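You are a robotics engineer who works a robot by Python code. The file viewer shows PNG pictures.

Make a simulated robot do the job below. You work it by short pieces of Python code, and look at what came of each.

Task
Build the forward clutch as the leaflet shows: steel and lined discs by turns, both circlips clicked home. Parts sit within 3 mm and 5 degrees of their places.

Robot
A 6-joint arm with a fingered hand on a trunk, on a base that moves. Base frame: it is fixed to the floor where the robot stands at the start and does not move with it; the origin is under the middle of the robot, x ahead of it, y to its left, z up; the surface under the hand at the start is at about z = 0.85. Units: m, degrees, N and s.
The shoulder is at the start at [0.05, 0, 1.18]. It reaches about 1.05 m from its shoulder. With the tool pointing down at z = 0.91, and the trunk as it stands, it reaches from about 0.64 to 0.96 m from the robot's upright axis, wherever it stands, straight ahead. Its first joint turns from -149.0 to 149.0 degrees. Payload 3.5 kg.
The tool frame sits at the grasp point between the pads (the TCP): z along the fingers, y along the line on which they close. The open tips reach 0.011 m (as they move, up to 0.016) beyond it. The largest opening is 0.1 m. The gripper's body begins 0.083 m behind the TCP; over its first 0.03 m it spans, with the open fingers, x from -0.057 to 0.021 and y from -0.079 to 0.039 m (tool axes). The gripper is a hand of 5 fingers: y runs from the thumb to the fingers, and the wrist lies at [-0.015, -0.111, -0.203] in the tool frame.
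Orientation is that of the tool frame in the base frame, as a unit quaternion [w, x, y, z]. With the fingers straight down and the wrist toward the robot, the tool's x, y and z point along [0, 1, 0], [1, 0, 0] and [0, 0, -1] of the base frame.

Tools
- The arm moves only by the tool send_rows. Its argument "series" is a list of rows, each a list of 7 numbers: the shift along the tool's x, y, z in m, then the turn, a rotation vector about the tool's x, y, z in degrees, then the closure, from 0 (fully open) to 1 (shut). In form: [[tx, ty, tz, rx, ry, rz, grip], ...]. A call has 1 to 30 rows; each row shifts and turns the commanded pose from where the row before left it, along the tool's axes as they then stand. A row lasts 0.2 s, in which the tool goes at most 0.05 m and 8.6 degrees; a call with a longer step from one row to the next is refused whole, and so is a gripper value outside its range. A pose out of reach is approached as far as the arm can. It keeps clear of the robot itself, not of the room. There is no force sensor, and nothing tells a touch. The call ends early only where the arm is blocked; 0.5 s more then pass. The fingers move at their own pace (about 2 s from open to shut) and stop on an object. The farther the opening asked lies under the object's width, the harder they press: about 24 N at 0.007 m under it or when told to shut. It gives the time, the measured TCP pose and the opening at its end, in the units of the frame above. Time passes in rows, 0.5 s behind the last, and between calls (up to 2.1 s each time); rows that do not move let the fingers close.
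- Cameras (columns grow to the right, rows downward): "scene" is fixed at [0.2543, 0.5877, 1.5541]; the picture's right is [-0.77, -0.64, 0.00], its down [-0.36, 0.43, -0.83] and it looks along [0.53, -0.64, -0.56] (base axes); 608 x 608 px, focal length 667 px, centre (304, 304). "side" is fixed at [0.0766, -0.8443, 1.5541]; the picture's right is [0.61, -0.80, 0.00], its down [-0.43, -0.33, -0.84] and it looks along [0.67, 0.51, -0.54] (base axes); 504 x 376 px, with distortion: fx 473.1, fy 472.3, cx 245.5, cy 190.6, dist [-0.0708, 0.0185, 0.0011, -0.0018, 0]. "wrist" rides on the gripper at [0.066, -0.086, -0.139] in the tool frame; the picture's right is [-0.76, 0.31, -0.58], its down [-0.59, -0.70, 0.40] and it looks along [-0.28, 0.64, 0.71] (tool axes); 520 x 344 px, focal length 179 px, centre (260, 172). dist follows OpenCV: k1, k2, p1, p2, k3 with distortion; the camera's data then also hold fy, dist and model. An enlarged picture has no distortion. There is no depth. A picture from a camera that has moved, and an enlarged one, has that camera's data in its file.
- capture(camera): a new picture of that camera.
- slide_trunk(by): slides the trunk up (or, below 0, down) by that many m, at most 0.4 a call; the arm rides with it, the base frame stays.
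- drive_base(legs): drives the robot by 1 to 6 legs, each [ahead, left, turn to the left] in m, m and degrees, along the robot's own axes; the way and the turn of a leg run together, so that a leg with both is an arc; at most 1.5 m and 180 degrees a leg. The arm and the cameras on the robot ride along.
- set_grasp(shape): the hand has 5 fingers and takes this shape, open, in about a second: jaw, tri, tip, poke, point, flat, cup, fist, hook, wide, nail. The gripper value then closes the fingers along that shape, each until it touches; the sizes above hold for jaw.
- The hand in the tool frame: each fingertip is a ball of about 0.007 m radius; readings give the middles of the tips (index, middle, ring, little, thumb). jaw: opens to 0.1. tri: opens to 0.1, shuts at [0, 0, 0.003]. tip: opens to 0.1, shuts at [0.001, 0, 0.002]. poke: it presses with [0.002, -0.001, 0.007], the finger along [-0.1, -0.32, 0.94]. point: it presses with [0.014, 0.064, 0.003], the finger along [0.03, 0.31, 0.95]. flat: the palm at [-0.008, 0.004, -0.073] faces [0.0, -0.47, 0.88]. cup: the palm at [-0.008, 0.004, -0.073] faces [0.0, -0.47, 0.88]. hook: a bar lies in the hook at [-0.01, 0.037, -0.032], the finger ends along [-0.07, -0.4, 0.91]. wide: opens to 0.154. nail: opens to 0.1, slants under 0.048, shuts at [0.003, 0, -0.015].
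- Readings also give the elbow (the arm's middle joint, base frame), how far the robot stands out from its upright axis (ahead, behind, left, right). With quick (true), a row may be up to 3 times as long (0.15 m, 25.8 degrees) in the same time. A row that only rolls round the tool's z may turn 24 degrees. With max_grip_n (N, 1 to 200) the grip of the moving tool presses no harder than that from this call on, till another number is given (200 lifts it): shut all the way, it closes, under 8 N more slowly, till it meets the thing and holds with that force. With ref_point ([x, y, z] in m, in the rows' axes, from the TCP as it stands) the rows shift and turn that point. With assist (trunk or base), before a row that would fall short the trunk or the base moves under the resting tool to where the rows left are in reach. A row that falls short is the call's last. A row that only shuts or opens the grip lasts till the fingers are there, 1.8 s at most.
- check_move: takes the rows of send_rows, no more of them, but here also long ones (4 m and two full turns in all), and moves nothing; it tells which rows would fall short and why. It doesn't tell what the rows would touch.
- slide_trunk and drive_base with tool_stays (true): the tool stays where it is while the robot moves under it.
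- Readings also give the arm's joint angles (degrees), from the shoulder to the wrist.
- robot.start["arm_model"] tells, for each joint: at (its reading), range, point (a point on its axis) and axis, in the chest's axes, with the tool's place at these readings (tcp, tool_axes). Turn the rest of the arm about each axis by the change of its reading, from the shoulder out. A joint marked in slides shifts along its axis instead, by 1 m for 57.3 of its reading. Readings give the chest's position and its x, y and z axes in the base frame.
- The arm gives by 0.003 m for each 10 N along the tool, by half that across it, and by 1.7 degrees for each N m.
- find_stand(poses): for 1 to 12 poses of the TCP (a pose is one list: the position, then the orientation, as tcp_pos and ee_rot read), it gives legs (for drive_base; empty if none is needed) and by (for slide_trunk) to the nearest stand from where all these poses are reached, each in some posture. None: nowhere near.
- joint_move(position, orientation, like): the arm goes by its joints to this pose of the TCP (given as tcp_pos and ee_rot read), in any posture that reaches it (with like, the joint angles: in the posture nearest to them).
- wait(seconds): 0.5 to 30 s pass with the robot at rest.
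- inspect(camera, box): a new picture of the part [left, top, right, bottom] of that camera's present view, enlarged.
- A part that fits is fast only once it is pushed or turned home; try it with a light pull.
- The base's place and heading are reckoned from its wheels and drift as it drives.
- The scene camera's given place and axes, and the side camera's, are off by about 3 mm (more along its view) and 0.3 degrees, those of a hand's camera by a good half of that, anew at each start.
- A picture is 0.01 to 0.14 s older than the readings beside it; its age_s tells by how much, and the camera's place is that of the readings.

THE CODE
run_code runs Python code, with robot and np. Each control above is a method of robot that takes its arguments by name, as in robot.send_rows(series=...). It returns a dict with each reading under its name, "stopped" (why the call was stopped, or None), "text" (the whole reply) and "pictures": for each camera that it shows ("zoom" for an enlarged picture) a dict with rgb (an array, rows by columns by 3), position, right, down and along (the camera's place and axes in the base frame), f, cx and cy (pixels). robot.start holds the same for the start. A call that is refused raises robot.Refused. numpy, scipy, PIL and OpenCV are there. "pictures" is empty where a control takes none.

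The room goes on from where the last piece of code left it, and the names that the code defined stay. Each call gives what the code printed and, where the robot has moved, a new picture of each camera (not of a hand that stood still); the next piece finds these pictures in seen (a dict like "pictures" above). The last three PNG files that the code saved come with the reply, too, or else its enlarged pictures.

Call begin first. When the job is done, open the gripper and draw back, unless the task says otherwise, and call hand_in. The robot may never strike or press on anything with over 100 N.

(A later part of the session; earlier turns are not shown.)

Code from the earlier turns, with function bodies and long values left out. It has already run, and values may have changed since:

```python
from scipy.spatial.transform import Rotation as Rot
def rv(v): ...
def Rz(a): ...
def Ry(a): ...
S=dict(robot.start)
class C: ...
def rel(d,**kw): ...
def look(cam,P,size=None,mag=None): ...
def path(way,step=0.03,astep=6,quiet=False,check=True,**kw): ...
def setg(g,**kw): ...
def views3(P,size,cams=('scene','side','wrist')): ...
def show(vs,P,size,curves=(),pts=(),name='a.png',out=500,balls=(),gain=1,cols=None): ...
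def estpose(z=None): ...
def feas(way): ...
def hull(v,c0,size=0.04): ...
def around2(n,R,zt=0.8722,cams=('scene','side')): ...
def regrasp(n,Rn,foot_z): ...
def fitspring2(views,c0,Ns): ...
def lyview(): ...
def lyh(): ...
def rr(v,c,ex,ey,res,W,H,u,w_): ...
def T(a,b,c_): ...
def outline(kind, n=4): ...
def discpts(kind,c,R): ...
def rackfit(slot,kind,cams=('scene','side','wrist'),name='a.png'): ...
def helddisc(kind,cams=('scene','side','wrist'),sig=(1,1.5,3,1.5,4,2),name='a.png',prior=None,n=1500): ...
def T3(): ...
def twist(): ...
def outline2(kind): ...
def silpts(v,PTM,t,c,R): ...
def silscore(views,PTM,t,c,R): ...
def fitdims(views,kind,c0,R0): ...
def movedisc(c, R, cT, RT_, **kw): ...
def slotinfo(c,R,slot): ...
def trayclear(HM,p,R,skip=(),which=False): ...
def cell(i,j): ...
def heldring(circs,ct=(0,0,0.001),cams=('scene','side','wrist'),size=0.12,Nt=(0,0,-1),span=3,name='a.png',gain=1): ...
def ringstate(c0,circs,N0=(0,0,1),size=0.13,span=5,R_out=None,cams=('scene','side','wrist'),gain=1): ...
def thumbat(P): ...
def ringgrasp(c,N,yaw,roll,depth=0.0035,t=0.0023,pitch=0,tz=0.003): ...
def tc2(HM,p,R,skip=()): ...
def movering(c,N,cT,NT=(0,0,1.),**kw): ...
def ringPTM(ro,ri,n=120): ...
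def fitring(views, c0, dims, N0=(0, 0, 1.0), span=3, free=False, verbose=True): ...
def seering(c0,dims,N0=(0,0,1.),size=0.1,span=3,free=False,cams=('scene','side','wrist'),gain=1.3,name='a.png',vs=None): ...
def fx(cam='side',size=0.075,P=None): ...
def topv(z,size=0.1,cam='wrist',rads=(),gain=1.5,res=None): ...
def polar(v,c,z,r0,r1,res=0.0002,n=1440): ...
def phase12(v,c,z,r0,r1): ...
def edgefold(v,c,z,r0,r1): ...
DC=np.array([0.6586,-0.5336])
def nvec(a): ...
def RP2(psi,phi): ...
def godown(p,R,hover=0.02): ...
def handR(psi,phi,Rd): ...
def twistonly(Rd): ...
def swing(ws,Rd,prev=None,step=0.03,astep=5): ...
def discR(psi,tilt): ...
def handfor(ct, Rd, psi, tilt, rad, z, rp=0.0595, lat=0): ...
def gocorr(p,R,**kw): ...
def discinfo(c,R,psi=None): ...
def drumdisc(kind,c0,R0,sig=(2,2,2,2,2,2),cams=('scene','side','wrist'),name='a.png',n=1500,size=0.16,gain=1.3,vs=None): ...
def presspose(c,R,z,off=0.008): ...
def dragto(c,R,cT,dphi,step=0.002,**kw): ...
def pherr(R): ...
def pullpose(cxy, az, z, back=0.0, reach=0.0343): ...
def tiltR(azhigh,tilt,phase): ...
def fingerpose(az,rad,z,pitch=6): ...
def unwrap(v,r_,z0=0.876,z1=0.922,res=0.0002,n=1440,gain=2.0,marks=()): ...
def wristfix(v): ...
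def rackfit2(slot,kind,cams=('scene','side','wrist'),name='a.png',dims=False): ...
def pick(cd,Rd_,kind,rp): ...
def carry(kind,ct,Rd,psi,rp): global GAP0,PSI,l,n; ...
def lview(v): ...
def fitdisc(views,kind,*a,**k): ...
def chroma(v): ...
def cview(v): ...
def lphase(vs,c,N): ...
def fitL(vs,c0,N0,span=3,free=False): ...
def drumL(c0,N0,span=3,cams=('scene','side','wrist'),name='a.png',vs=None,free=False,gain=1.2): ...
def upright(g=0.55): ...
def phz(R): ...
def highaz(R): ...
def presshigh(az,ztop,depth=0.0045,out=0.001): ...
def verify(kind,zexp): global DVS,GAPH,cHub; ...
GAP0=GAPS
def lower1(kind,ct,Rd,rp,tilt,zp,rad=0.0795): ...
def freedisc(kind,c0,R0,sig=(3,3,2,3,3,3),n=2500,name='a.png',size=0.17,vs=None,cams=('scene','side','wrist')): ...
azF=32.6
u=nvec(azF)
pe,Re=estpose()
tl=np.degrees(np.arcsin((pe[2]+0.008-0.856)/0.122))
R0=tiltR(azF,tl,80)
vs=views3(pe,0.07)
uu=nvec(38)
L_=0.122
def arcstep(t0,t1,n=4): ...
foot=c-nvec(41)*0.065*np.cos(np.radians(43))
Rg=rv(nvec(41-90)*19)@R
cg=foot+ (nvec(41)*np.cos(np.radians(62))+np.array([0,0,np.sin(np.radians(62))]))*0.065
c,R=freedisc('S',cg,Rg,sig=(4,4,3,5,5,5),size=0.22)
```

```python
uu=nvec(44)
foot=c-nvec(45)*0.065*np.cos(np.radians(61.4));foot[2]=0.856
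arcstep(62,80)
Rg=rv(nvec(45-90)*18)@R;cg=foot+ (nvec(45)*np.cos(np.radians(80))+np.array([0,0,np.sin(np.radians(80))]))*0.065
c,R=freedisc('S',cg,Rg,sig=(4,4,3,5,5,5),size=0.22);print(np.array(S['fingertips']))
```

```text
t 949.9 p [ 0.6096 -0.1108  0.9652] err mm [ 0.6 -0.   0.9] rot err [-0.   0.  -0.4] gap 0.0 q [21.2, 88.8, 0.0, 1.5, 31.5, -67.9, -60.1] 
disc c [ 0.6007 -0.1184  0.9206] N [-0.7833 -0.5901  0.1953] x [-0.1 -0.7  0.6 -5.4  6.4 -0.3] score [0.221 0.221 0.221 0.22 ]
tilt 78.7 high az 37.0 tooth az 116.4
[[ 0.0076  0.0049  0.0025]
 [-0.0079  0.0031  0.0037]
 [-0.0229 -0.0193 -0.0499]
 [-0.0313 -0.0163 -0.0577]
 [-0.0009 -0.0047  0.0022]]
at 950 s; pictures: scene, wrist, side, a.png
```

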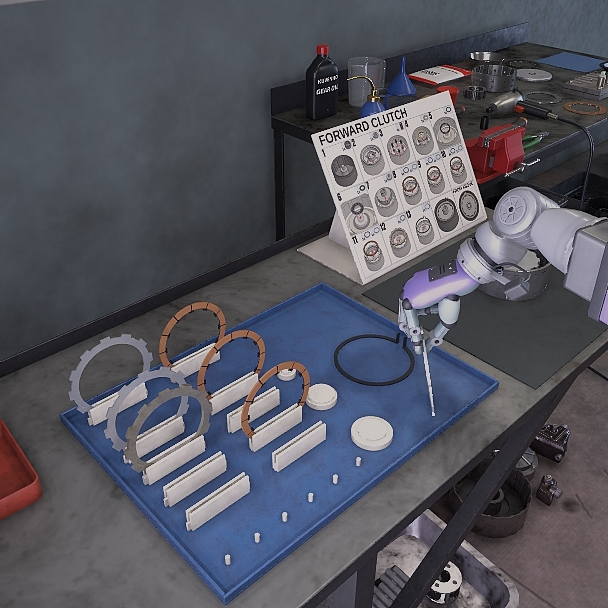

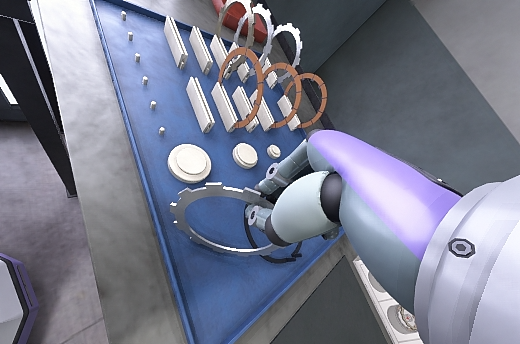

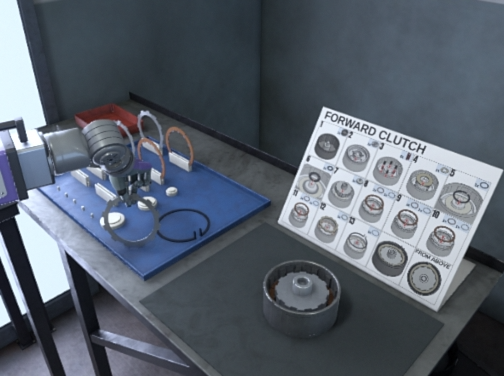

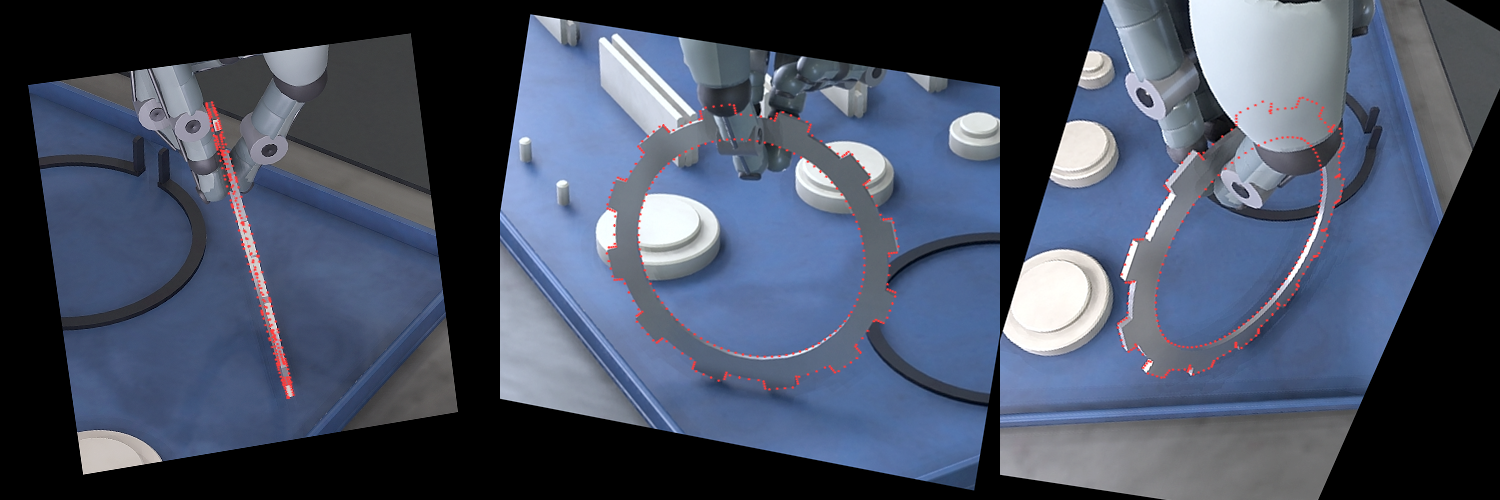

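```python
uu=nvec(38)
foot=c-nvec(37)*0.065*np.cos(np.radians(78.7));foot[2]=0.856
arcstep(80,89)
rel([0,0,0.008],step=0.003)
Rg=rv(nvec(37-90)*9)@R;cg=foot+ (nvec(37)*np.cos(np.radians(88))+np.array([0,0,np.sin(np.radians(88))]))*0.065+[0,0,0.007]
c,R=freedisc('S',cg,Rg,sig=(4,4,3,5,5,5),size=0.22);print(np.array(S['fingertips']))
print('in tool',C.R.T@(c-C.p))
```

```text
t 952.0 p [ 0.5953 -0.1228  0.9682] err mm [ 1.3 -0.3  2.1] rot err [-0.   0.  -0.4] gap 0.0 q [23.1, 89.0, 0.0, 1.0, 32.0, -69.1, -61.7] 
t 953.2 p [ 0.5941 -0.1227  0.9759] err mm [ 0.1 -0.2  1.8] rot err [-0.   0.  -0.4] gap 0.0022 q [23.1, 89.9, 0.0, 1.0, 31.8, -69.8, -61.1] 
disc c [ 0.5976 -0.1323  0.9261] N [-0.9474 -0.3197  0.0151] x [ -8.   -5.    0.3 -14.5  12.7  -2.3] score [0.14  0.129 0.126 0.121]
tilt 89.1 high az 18.6 tooth az 107.8
[[ 0.0094  0.01    0.0032]
 [-0.009   0.0032  0.0035]
 [-0.0244 -0.0166 -0.0411]
 [-0.0324 -0.016  -0.049 ]
 [ 0.0014 -0.0072  0.0036]]
in tool [-0.0102 -0.0023  0.048 ]
at 953 s; pictures: scene, wrist, side, a.png
```

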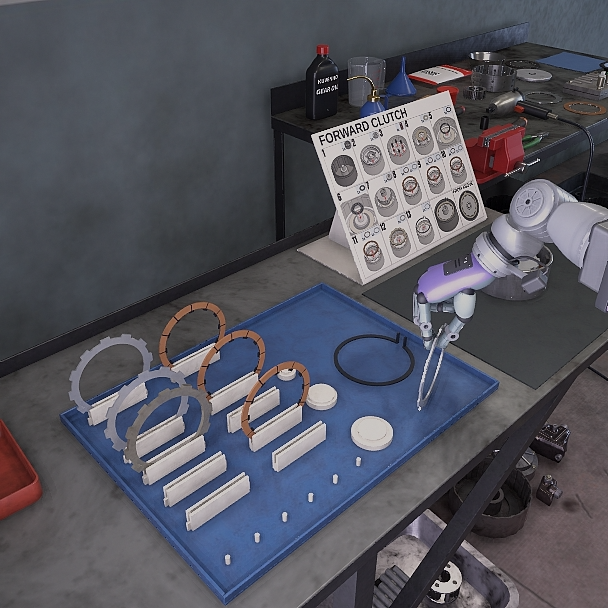

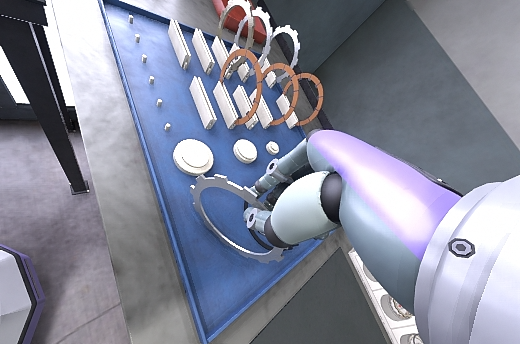

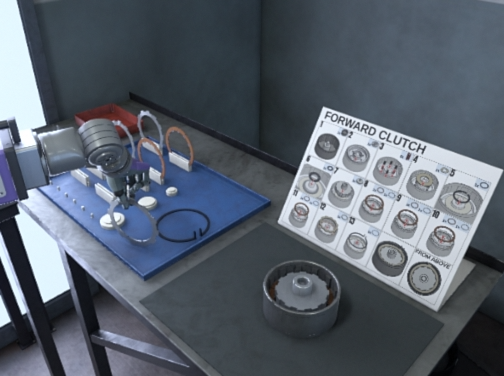

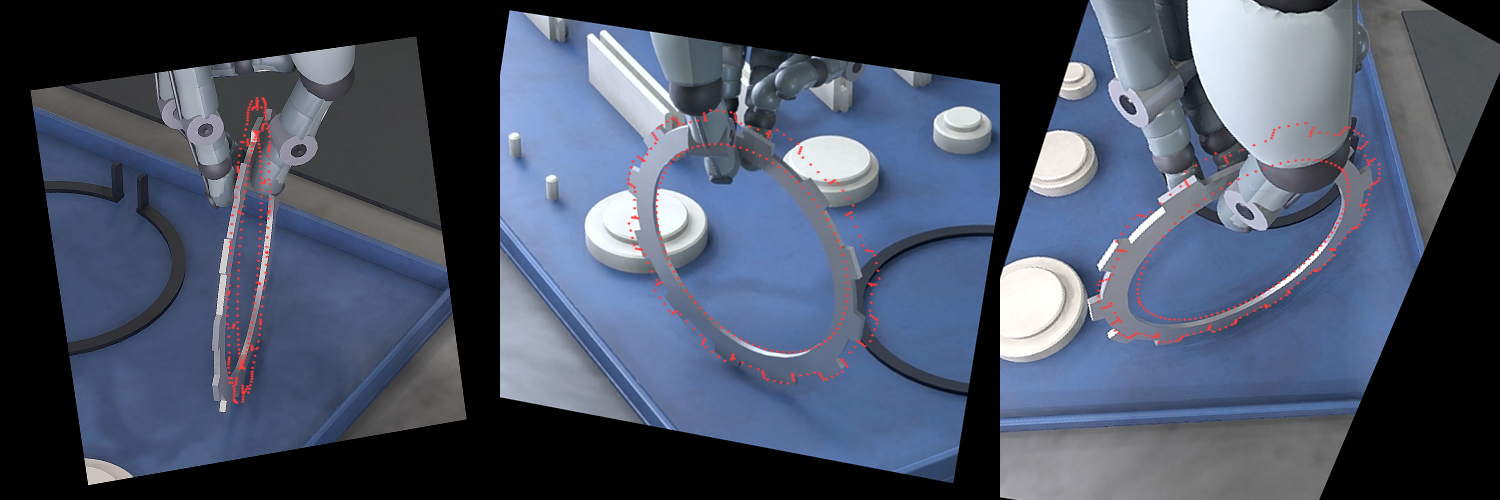

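```python
vs=[look(k_,c,0.2) for k_ in ('scene','side','wrist')]
best=[]
for dyaw in (-12,-6):
    c_,R_=freedisc('S',c+[0.002,0.003,-0.002],Rz(dyaw)@R,sig=(4,4,3,6,6,6),size=0.22,vs=vs,n=4000)
    best.append((c_,R_))
print(robot.wait(seconds=1)['fingertips'])
```

```text
disc c [ 0.5973 -0.1278  0.922 ] N [-0.9674 -0.251  -0.0328] x [-0.3  2.7  2.1  3.5 -8.   5.7] score [0.186 0.185 0.176 0.174]
tilt 88.1 high az -165.5 tooth az 106.1
disc c [ 0.5972 -0.1277  0.9219] N [-0.9676 -0.2505 -0.0324] x [-0.2  3.   1.9 -0.8 -3.4  5.9] score [0.186 0.185 0.178 0.177]
tilt 88.1 high az -165.5 tooth az 106.1
[[0.0079, 0.0096, 0.0033], [-0.0085, 0.0017, 0.0031], [-0.0227, -0.0189, -0.0499], [-0.0304, -0.0174, -0.0603], [0.0005, -0.0055, 0.0018]]
at 954 s; pictures: scene, wrist, side, a.png
```

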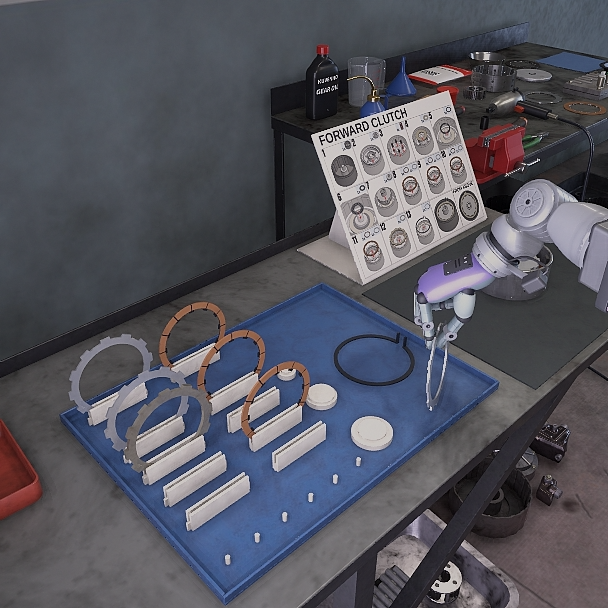

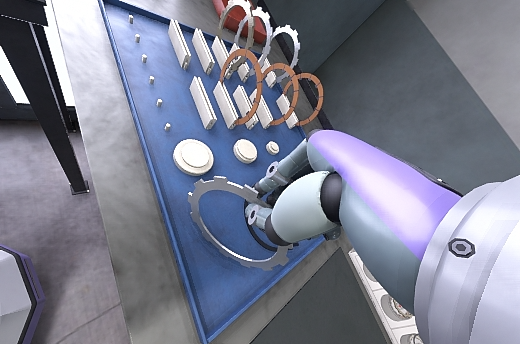

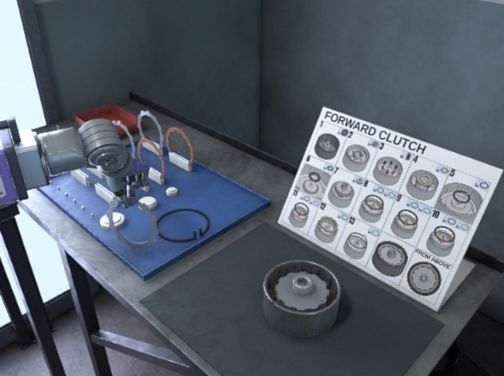

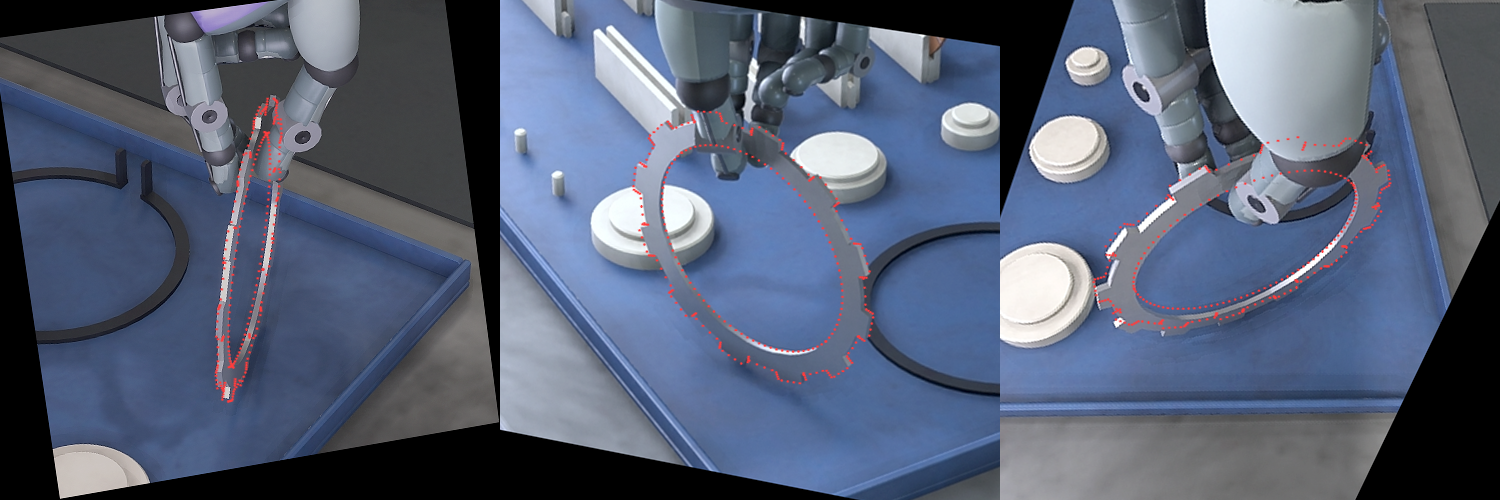

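```python
robot.wait(seconds=2)
rel([0,0,-0.007],step=0.002)
print(np.array(S['fingertips']))
print(setg(1.0,max_grip_n=200))
print(robot.wait(seconds=1)['fingertips'])
c,R=freedisc('S',c_+[0,0,-0.001],Rz(6)@R_,sig=(4,4,2,6,6,9),size=0.22,n=5000)
print('in tool',C.R.T@(c-C.p))
```

```text
t 957.4 p [ 0.5937 -0.1235  0.9678] err mm [-0.3 -1.   0.7] rot err [-0.   0.  -0.4] gap 0.0 q [23.1, 89.1, 0.0, 1.0, 32.0, -69.1, -61.6] 
[[ 0.0078  0.0067  0.0018]
 [-0.0093 -0.0004  0.0033]
 [-0.0232 -0.019  -0.0547]
 [-0.0324 -0.0173 -0.0625]
 [ 0.0015 -0.0026  0.0022]]
[[ 0.0066  0.0045  0.0023]
 [-0.0094 -0.0027  0.0027]
 [-0.0232 -0.019  -0.0547]
 [-0.032  -0.0169 -0.0621]
 [-0.0007 -0.0009  0.0006]]
[[0.0121, 0.0024, 0.001], [-0.0092, -0.0008, 0.0048], [-0.0232, -0.019, -0.0547], [-0.032, -0.0169, -0.0621], [0.0007, 0.0007, 0.0013]]
disc c [ 0.5929 -0.1235  0.9221] N [-0.7705 -0.6003  0.2145] x [ 5.   2.5  2.6 23.  -4.4  1.4] score [0.143 0.116 0.115 0.113]
tilt 77.6 high az 37.9 tooth az 117.7
in tool [-0.0002 -0.0015  0.045 ]
at 959 s; pictures: scene, wrist, side, a.png
```

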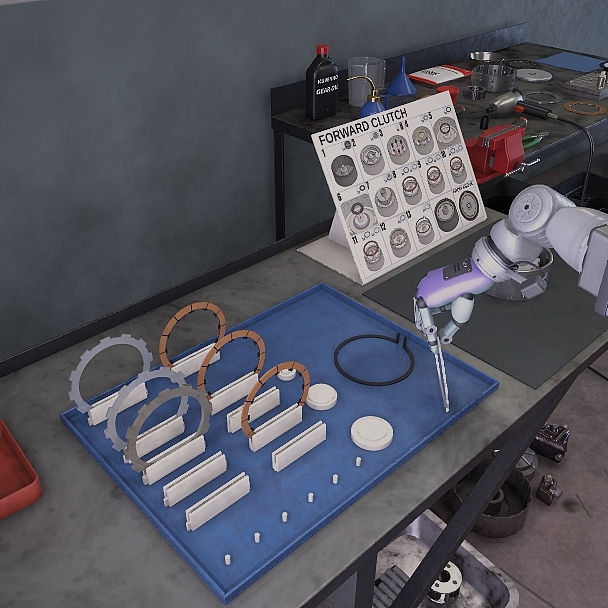

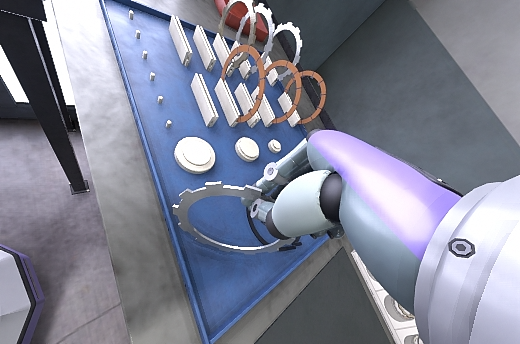

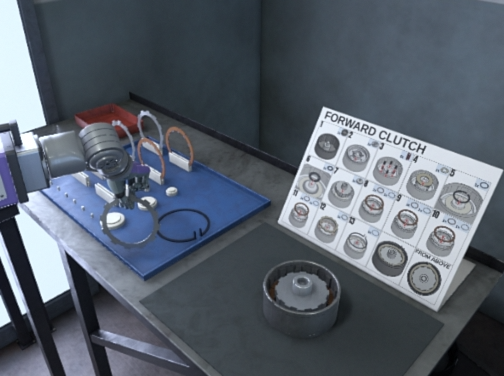

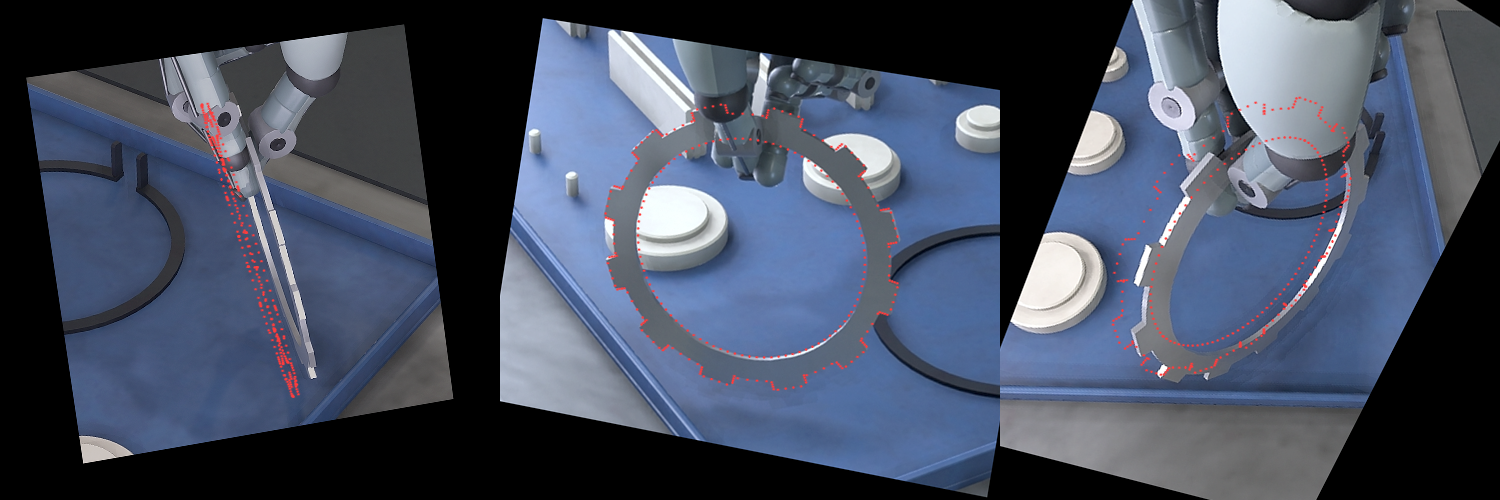

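```python
c,R=freedisc('S',c-nvec(38)*0.008+[0,0,0.003],R,sig=(3,3,3,4,4,5),size=0.22,n=5000)
print('in tool',C.R.T@(c-C.p), (C.R.T@R).round(2))
print(np.array(robot.wait(seconds=1)['fingertips']))
```

```text
disc c [ 0.5872 -0.1311  0.9286] N [-0.7702 -0.6081  0.1926] x [ 0.2 -4.1  1.8 -0.8 -1.2 -0.3] score [0.215 0.215 0.215 0.215]
tilt 78.9 high az 38.3 tooth az 118.9
in tool [-0.0036 -0.0103  0.0385] [[ 0.77  0.63 -0.1 ]
 [ 0.05 -0.21 -0.98]
 [-0.64  0.75 -0.19]]
[[ 0.0065  0.0039  0.0011]
 [-0.0087 -0.0022  0.0028]
 [-0.0232 -0.019  -0.0547]
 [-0.032  -0.0169 -0.0621]
 [-0.0003 -0.0008  0.0021]]
at 960 s; pictures: scene, wrist, side, a.png
```

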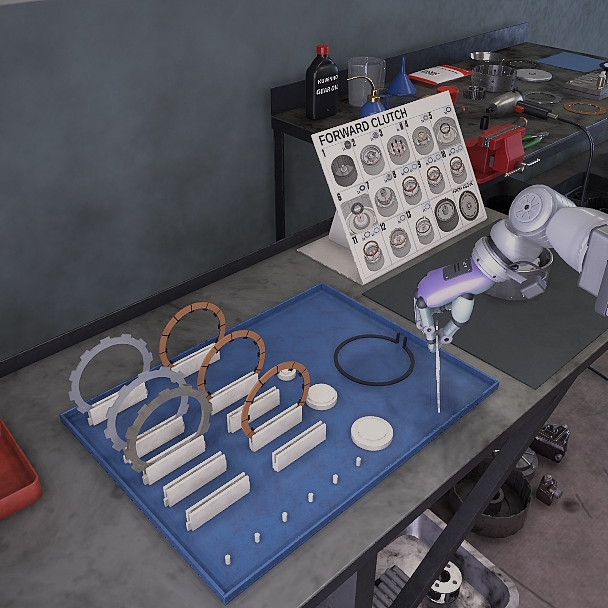

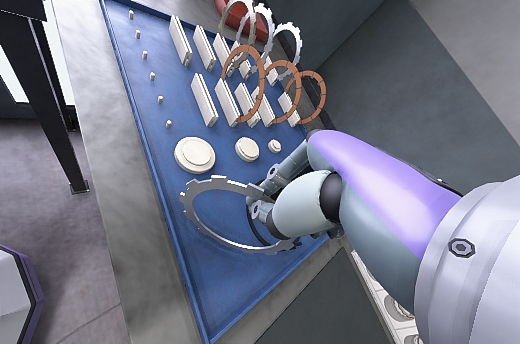

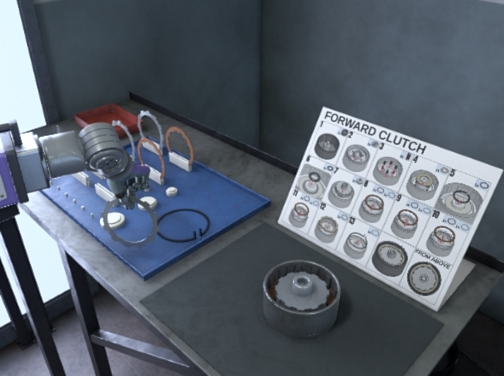

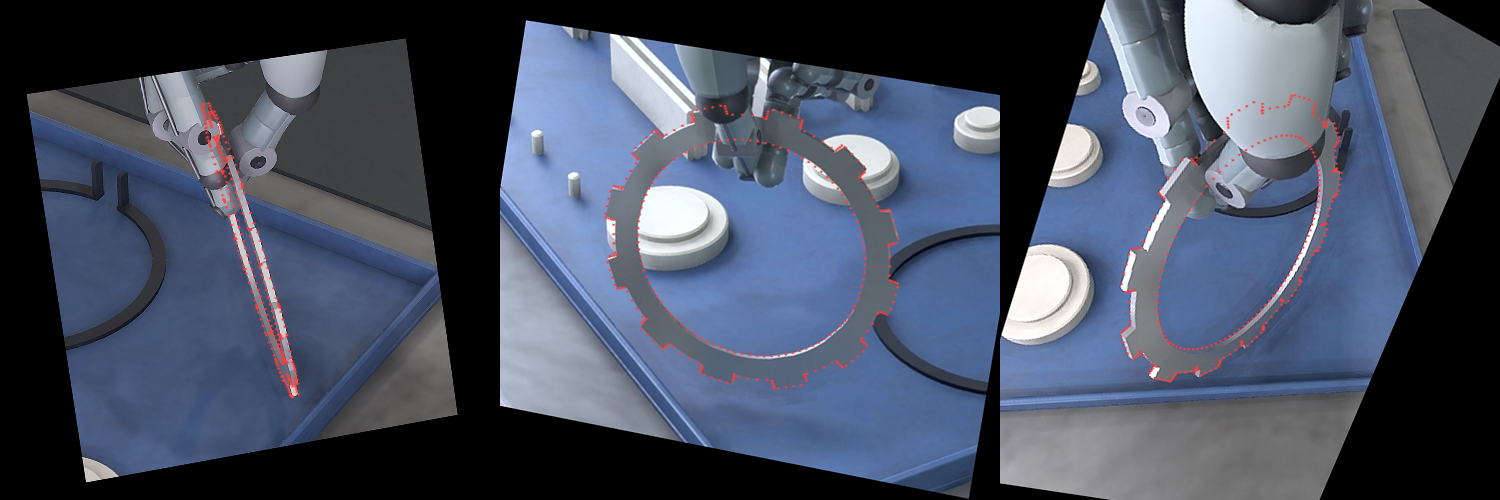

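```python
def smooth(p,R=None,v=0.012,w=3.0,ramp=3,quiet=False,**kw):
    # straight move with ramped speed (v m per row, w deg per row)
    R=C.R if R is None else R;p=np.array(p,float);p0,R0=C.p.copy(),C.R.copy()
    rot=Rot.from_matrix(R0.T@R).as_rotvec()
    m=int(max(3,np.ceil(np.linalg.norm(p-p0)/v),np.ceil(np.degrees(np.linalg.norm(rot))/w)))
    m=min(m,30-ramp+1) if np.linalg.norm(p-p0)/(30-ramp+1)<0.025 else m
    wts=np.convolve(np.ones(m),np.ones(ramp));s=np.cumsum(wts)/wts.sum()
    return path([(p0+(p-p0)*t,R0@Rot.from_rotvec(rot*t).as_matrix(),C.g) for t in s],step=0.05,astep=8.5,quiet=quiet,**kw)
def hang(kind,ct,Rt,sig=(3,4,2,6,6,6),n=4000,size=0.2,cams=('scene','side','wrist')):
    c,R=freedisc(kind,C.p+C.R@ct,C.R@Rt,sig=sig,n=n,size=size,cams=cams)
    ct,Rt=C.R.T@(c-C.p),C.R.T@R
    print('in tool',(ct*1000).round(1),'N',Rt[:,2].round(3),'spin',round((np.degrees(np.arctan2(Rt[0,0],-Rt[2,0]))+15)%30-15,1),'tips',(np.array(S['fingertips'])[[0,1,4]]*1000).round(1).tolist())
    return c,R,ct,Rt
ct=np.array([-0.003,-0.003,0.039]);Rt=C.R.T@rv(nvec(38-90)*8)@R
smooth(C.p+[0.012,0,0.03],v=0.005)
robot.wait(seconds=3)
c,R,ct,Rt=hang('S',ct,Rt)
```

```text
t 962.4 p [ 0.6067 -0.1237  0.9987] err mm [ 0.7 -1.2  1.6] rot err [-0.   0.  -0.4] gap 0.0 q [22.6, 92.5, 0.0, 1.7, 31.2, -71.8, -59.2] 
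disc c [ 0.6026 -0.1278  0.9585] N [-0.8381 -0.5362  0.1001] x [ 0.6  0.3  2.7 -1.8  6.3 -2.1] score [0.22  0.22  0.219 0.219]
tilt 84.3 high az 32.6 tooth az 117.5
in tool [-2.6 -5.7 38.7] N [-0.    -0.995 -0.1  ] spin -11.9 tips [[8.1, 3.9, 0.6], [-9.4, -1.1, 2.9], [0.2, 0.9, 2.7]]
at 965 s; pictures: scene, wrist, side, a.png
```

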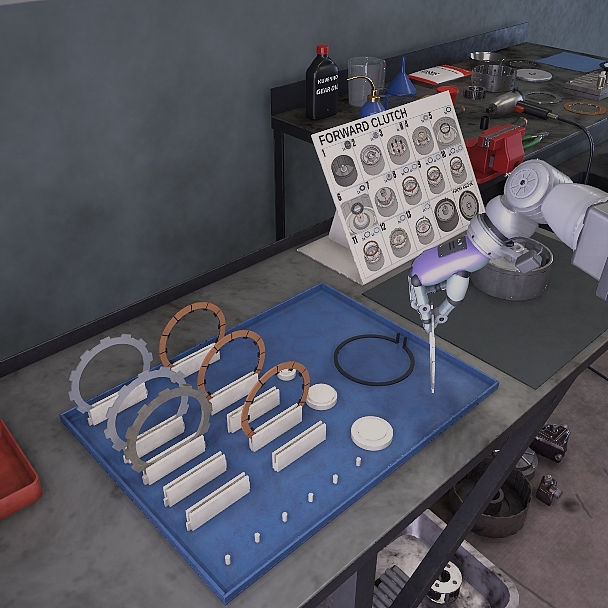

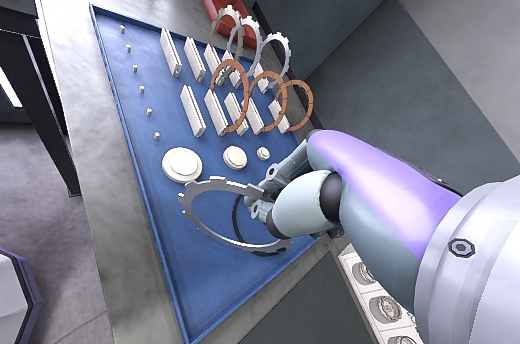

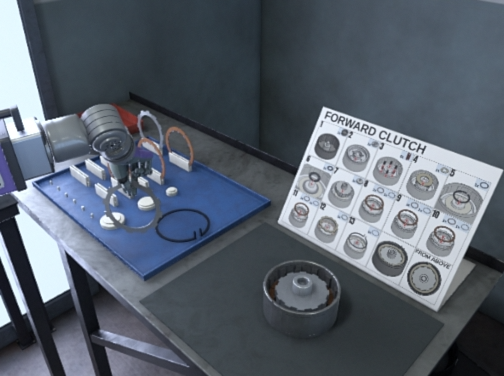

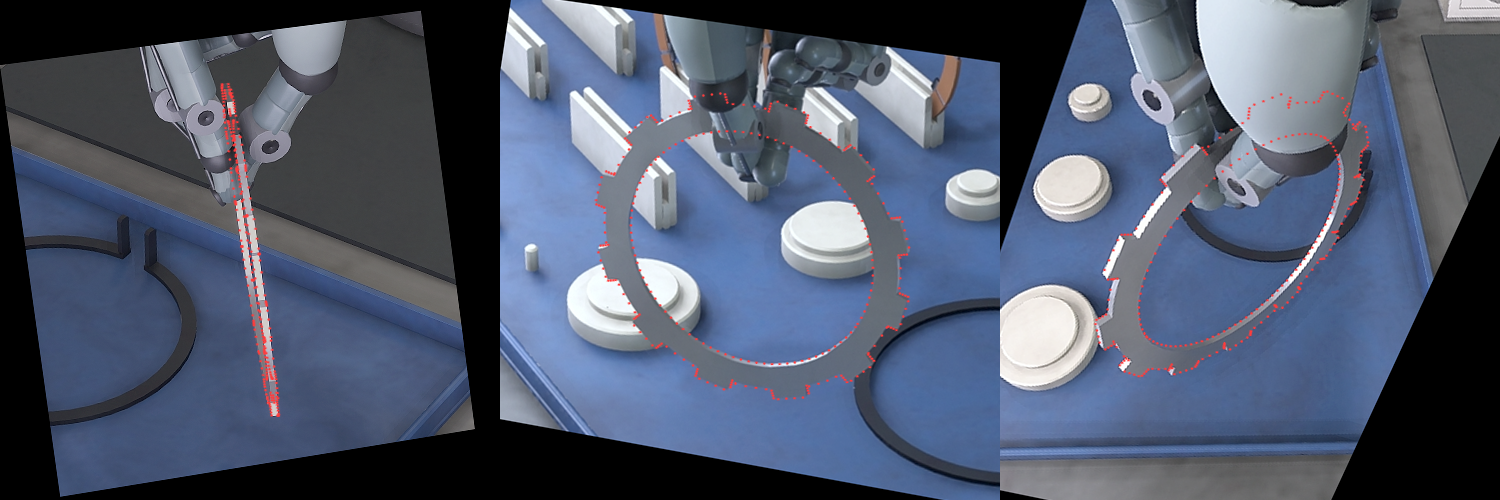

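```python
AZ=7.7
ua=nvec(AZ)
pT=np.r_[DC,1.045]-ua*0.037+nvec(AZ+90)*0.002
print(feas([(np.r_[C.p[:2],1.045],C.R),(np.array([0.66,-0.33,1.045]),RP2(20,0)),(pT,RP2(AZ,0)),(np.r_[DC,0.934]+ua*0.072,RP2(AZ,0))]))
smooth(np.r_[C.p[:2]+[0.02,0],1.045],v=0.007,quiet=True)
smooth(np.array([0.66,-0.33,1.045]),RP2(20,0),v=0.012,quiet=True)
smooth(pT,RP2(AZ,0),v=0.012)
robot.wait(seconds=2)
c,R,ct,Rt=hang('S',ct,Rt)
```

```text
ok
t 977.1 p [ 0.6205 -0.5377  1.0461] err mm [-1.2 -1.1  1.1] rot err [ 0.32  0.02 -0.16] gap 0.0 q [50.8, 95.5, 0.0, 14.6, 32.0, -76.4, -60.7] 
disc c [ 0.6154 -0.5389  1.0064] N [-0.9842 -0.1468  0.0994] x [ 0.8  0.8  0.8  0.5 -0.6 -0.7] score [0.238 0.238 0.238 0.238]
tilt 84.3 high az 8.5 tooth az 93.2
in tool [-1.5 -6.5 38.6] N [-0.014 -0.995 -0.099] spin -12.6 tips [[9.2, 3.7, 0.9], [-9.4, -1.1, 2.9], [0.2, 0.9, 2.7]]
at 979 s; pictures: scene, wrist, side, a.png
```

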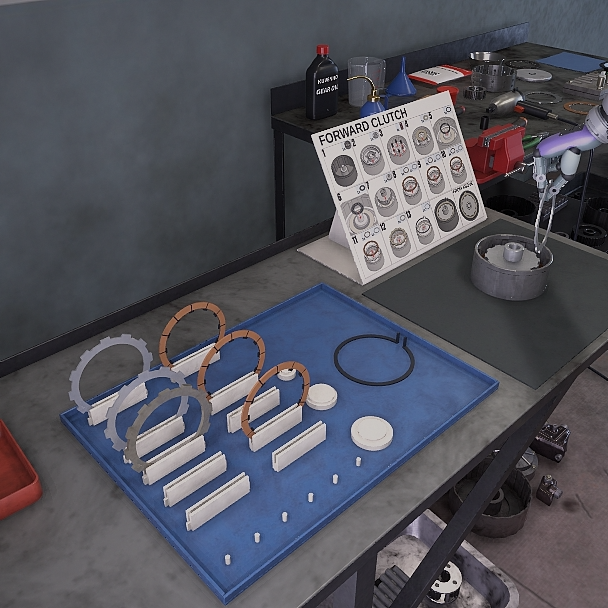

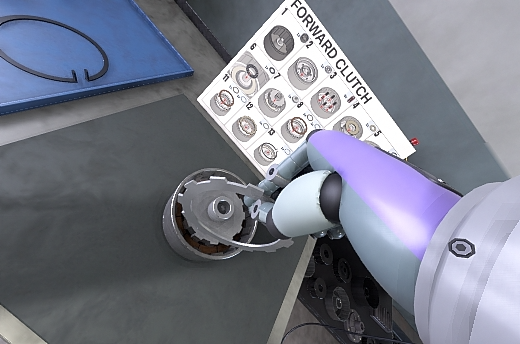

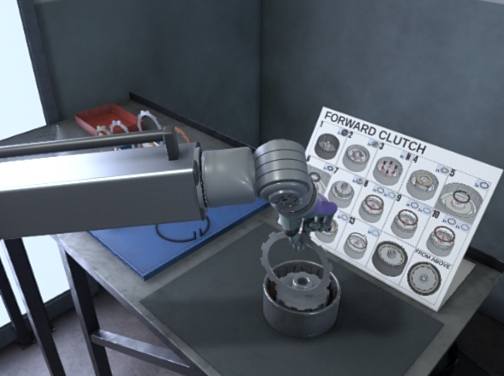

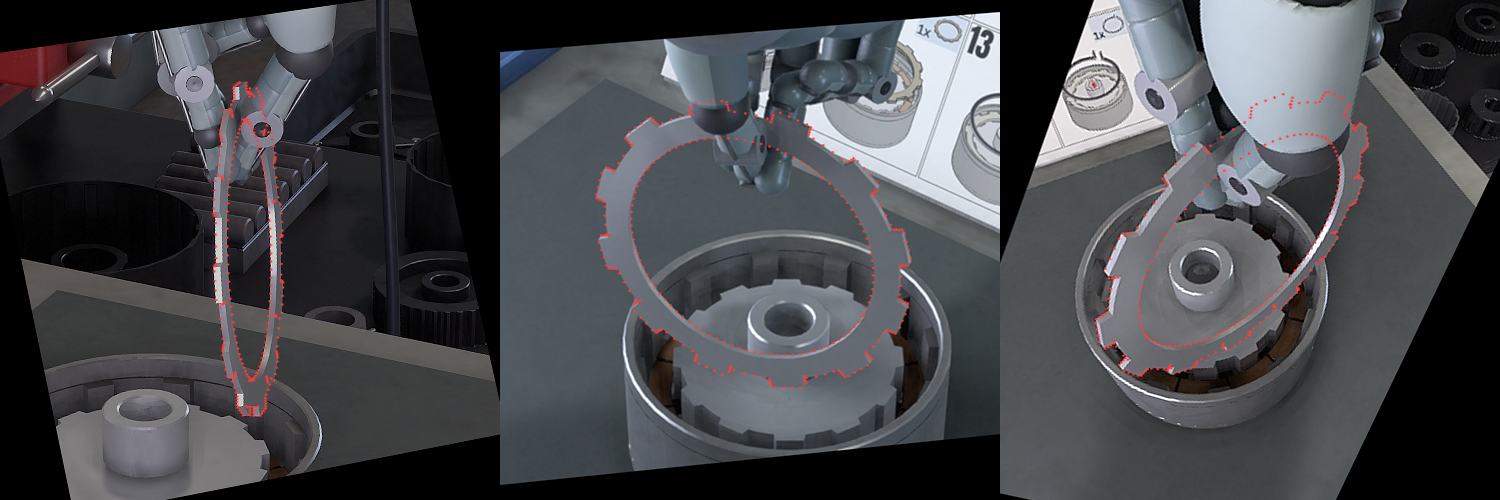

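```python
def footof(c,R,r=0.0666):
    N=R[:,2]*np.sign(R[2,2]) if abs(R[2,2])>1e-6 else R[:,2]
    up=np.array([0,0,1.])-N*N[2];up/=np.linalg.norm(up)
    f=c-up*r
    print('foot: along %.1f lat %.1f z %.4f | centre along %.1f lat %.1f'%((f[:2]-DC)@ua[:2]*1000,(f[:2]-DC)@nvec(AZ+90)[:2]*1000,f[2],(c[:2]-DC)@ua[:2]*1000,(c[:2]-DC)@nvec(AZ+90)[:2]*1000))
    return f
f=footof(c,R)
fT=np.r_[DC,0.9072]-ua*0.043
d=fT-f;print(d)
smooth(C.p+d+[0,0,0.006],v=0.005,quiet=True)
robot.wait(seconds=1)
c,R,ct,Rt=hang('S',ct,Rt,sig=(2,2,1,3,3,3),n=2000);f=footof(c,R)
```

```text
foot: along -50.1 lat 0.4 z 0.9401 | centre along -43.5 lat 0.5
[ 0.0071  0.0005 -0.0329]
disc c [ 0.6227 -0.5376  0.9786] N [-0.9843 -0.1476  0.0964] x [ 0.   1.1 -0.4 -0.1 -0.2 -0.1] score [0.238 0.238 0.238 0.238]
tilt 84.5 high az 8.5 tooth az 93.4
in tool [-0.7 -6.2 39.5] N [-0.014 -0.995 -0.096] spin -12.7 tips [[9.2, 3.7, 0.9], [-9.4, -1.1, 2.9], [0.2, 0.9, 2.7]]
foot: along -42.5 lat 0.8 z 0.9124 | centre along -36.1 lat 0.9
at 982 s; pictures: scene, wrist, side, a.png
```

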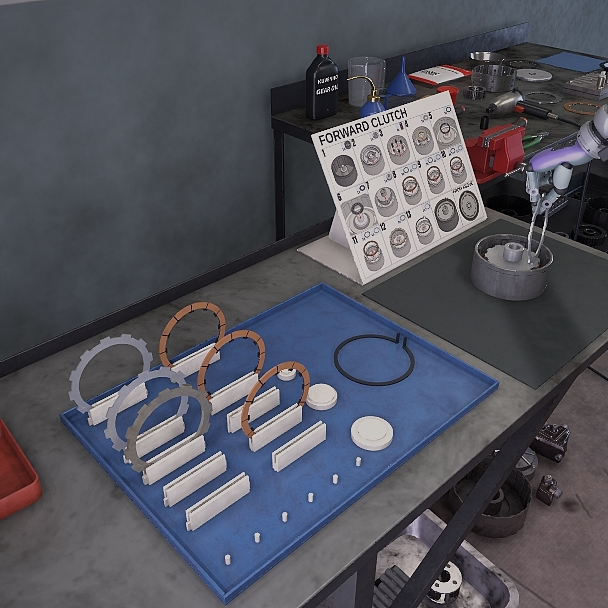

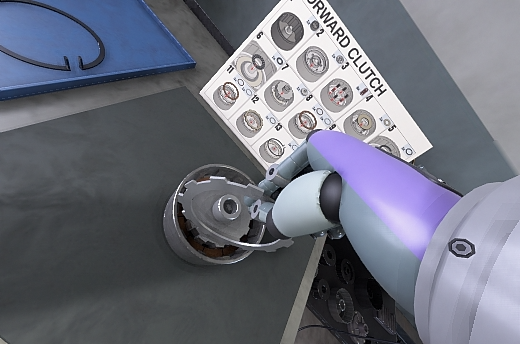

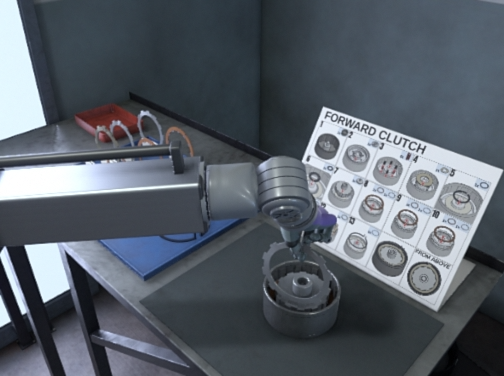

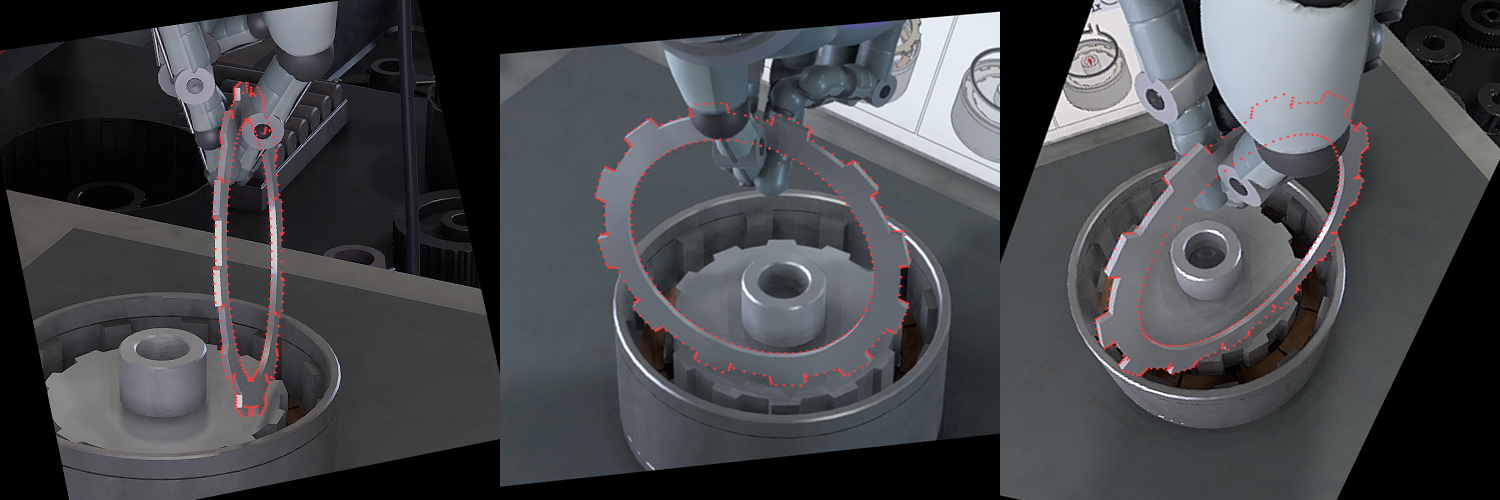

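```python
def arc(t0,t1,L=0.124,dz=0.0,dth=2.5,lat=0.0,along=0.0):
    m=int(np.ceil(abs(t1-t0)/dth));wts=np.convolve(np.ones(m),np.ones(3));s=np.cumsum(wts)/wts.sum();p0=C.p.copy();way=[]
    for k in s:
        t=t0+(t1-t0)*k
        way.append((p0+ua*(L*(np.cos(np.radians(t))-np.cos(np.radians(t0)))+along*k)+nvec(AZ+90)*lat*k+np.array([0,0,L*(np.sin(np.radians(t))-np.sin(np.radians(t0)))+dz*k]),C.R,C.g))
    path(way,step=0.02)
def poseat(f,tilt,R,r=0.0666):
    N=R[:,2]*np.sign(R[2,2]);t0=np.degrees(np.arccos(N[2]));az=highaz(R)
    return f+(nvec(az)*np.cos(np.radians(tilt))+np.array([0,0,np.sin(np.radians(tilt))]))*r, rv(nvec(az-90)*(tilt-t0))@R
rel([0,0,-0.0065],step=0.002,quiet=True)
arc(84.5,52)
f[2]=0.9078
cg,Rg=poseat(f,52,R)
c,R,ct,Rt=hang('S',C.R.T@(cg-C.p),C.R.T@Rg,sig=(3,3,2,3,3,3),n=3000);f=footof(c,R)
```

```text
t 986.7 p [ 0.692  -0.5278  0.9856] err mm [-0.6 -0.4 -0.3] rot err [ 0.32  0.02 -0.16] gap 0.0 q [46.3, 90.8, 0.0, 16.7, 31.3, -70.0, -59.2] 
disc c [ 0.6585 -0.5326  0.9603] N [-0.7513 -0.2377  0.6156] x [ 0.3 -1.  -1.1  5.3 -5.3  1.6] score [0.246 0.246 0.246 0.246]
tilt 52.0 high az 17.6 tooth az 74.2
in tool [ -0.6 -34.6  25.5] N [-0.135 -0.776 -0.616] spin -7.5 tips [[8.6, 5.1, 2.0], [-8.6, 0.3, 2.8], [0.4, 2.4, 1.0]]
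foot: along -40.4 lat -6.0 z 0.9079 | centre along -0.0 lat 1.0
at 987 s; pictures: scene, wrist, side, a.png
```

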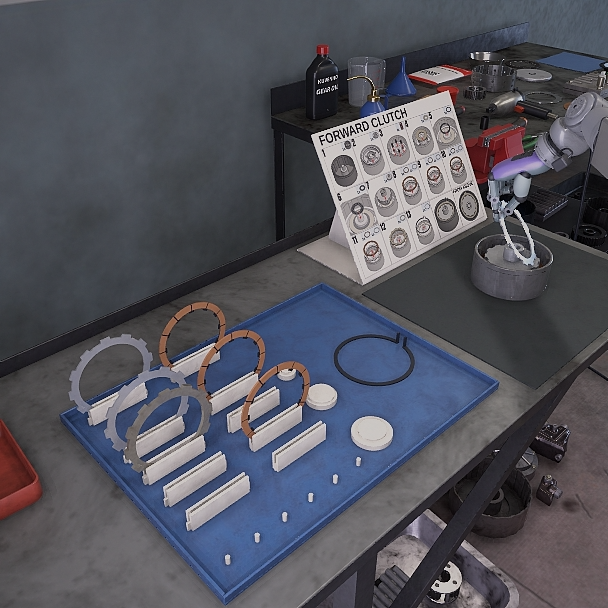

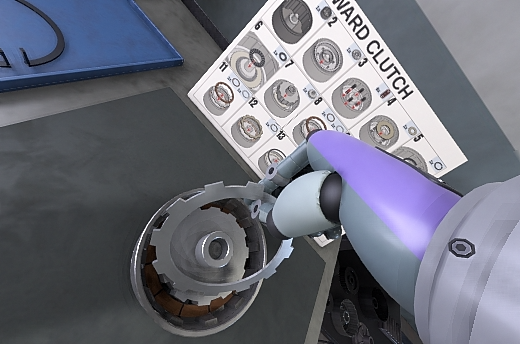

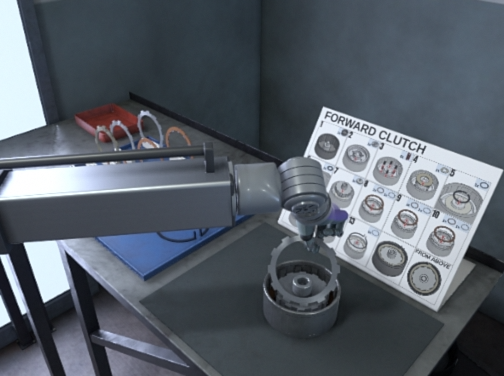

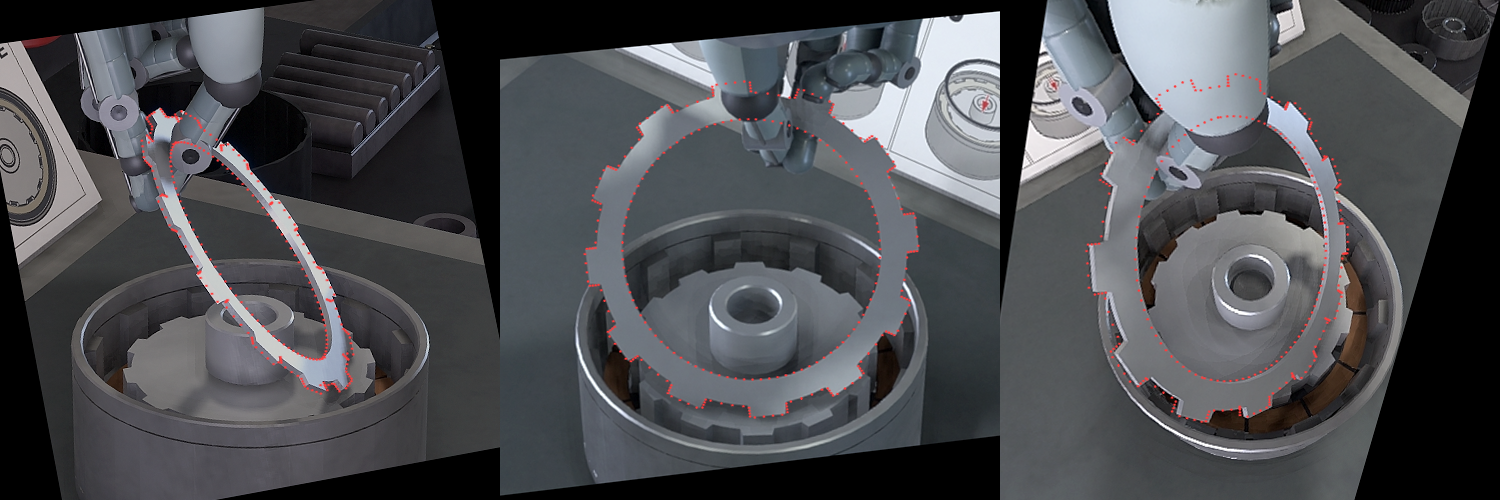

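```python
def flatinfo(c,R,kind='S'):
    az=highaz(R);N=R[:,2]*np.sign(R[2,2]);t0=np.degrees(np.arccos(N[2]))
    Rf=rv(nvec(az-90)*(-t0))@R;ph=np.degrees(np.arctan2(Rf[1,0],Rf[0,0]))
    P=outline2(kind)[0];W=c+P@R.T;i=np.argsort(W[:,2])[:6]
    lo=np.c_[(W[i,:2]-DC)@ua[:2],(W[i,:2]-DC)@nvec(AZ+90)[:2],W[i,2]-0.9072]*1000
    print('spin vs steepest %.1f; flat phase err %.1f; low pts'%((ph-az+15)%30-15,(ph-GAP0+15)%30-15),lo.round(1).tolist())
    return Rf
flatinfo(c,R)
sec=c+(C.p+[0,0,0.018]-c)/np.linalg.norm(C.p+[0,0,0.018]-c)*0.0575
print(C.R.T@(sec-C.p)*1000)
```

```text
spin vs steepest 13.1; flat phase err 7.9; low pts [[-38.7, -15.6, 0.7], [-38.9, -13.7, 0.8], [-42.3, 8.0, 1.3], [-41.9, 6.1, 1.4], [-37.6, -19.1, 1.4], [-38.3, -13.3, 1.7]]
[  0.0194   1.179  -19.4852]
at 987 s; pictures: none, as the robot has not moved
```

```python
def laytarget(c,R,tilt,dyaw,r=0.0666,fz=0.9080):
    # rotate the disc about its foot to this tilt and by dyaw about the upright through the foot
    f=footof(c,R,r);N=R[:,2]*np.sign(R[2,2]);t0=np.degrees(np.arccos(N[2]));az=highaz(R)
    loop=C.p+C.R@LOOP
    def pose_(k):
        A=Rz(dyaw*k)@rv(nvec(az-90)*(tilt-t0)*k)
        return f+A@(c-f),A@R,f+A@(loop-f)
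    return pose_,t0
def lay(c,R,tilt,dyaw=0,hyaw=0,dz=0,dth=2.5,r=0.0666,shift=(0,0,0)):
    pose_,t0=laytarget(c,R,tilt,dyaw,r)
    m=max(3,int(np.ceil(abs(tilt-t0)/dth)));wts=np.convolve(np.ones(m),np.ones(3));s=np.cumsum(wts)/wts.sum();R0=C.R.copy();way=[]
    for k in s:
        Rh=Rz(hyaw*k)@R0;way.append((pose_(k)[2]-Rh@LOOP+[0,0,dz*k]+np.array(shift)*k,Rh,C.g))
    path(way,step=0.02)
    return pose_(1)[0]+np.array(shift),pose_(1)[1]
LOOP=np.array([0,0.001,-0.0195])
cg,Rg=lay(c,R,30,dyaw=-7.9,hyaw=-8)
c,R,ct,Rt=hang('S',C.R.T@(cg-C.p),C.R.T@Rg,sig=(3,3,2,3,3,3),n=3000);f=footof(c,R);flatinfo(c,R);
```

```text
foot: along -40.4 lat -6.0 z 0.9079 | centre along -0.0 lat 1.0
t 989.5 p [ 0.7243 -0.5318  0.9493] err mm [-0.6  0.7 -1. ] rot err [-0.16  0.    0.06] gap 0.0 q [44.2, 88.1, 0.0, 17.4, 27.9, -62.5, -51.3] 
disc c [ 0.6801 -0.5383  0.9471] N [-0.5729 -0.1138  0.8117] x [ 1.8 -6.6  3.5 -3.5 -4.9  3.7] score [0.261 0.261 0.261 0.261]
tilt 35.7 high az 11.2 tooth az 62.5
in tool [ -6.1 -44.8   3.2] N [-0.117 -0.572 -0.812] spin 3.1 tips [[9.1, 2.7, 1.4], [-8.6, -6.4, 0.6], [0.9, 6.6, -1.2]]
foot: along -33.3 lat -10.9 z 0.9082 | centre along 20.7 lat -7.6
spin vs steepest -14.7; flat phase err 3.8; low pts [[-33.7, 0.7, 1.2], [-33.5, -1.2, 1.3], [-32.1, -23.1, 1.3], [-32.2, -21.2, 1.3], [-33.1, 4.3, 1.8], [-31.1, -26.7, 1.9]]
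at 989 s; pictures: scene, wrist, side, a.png
```

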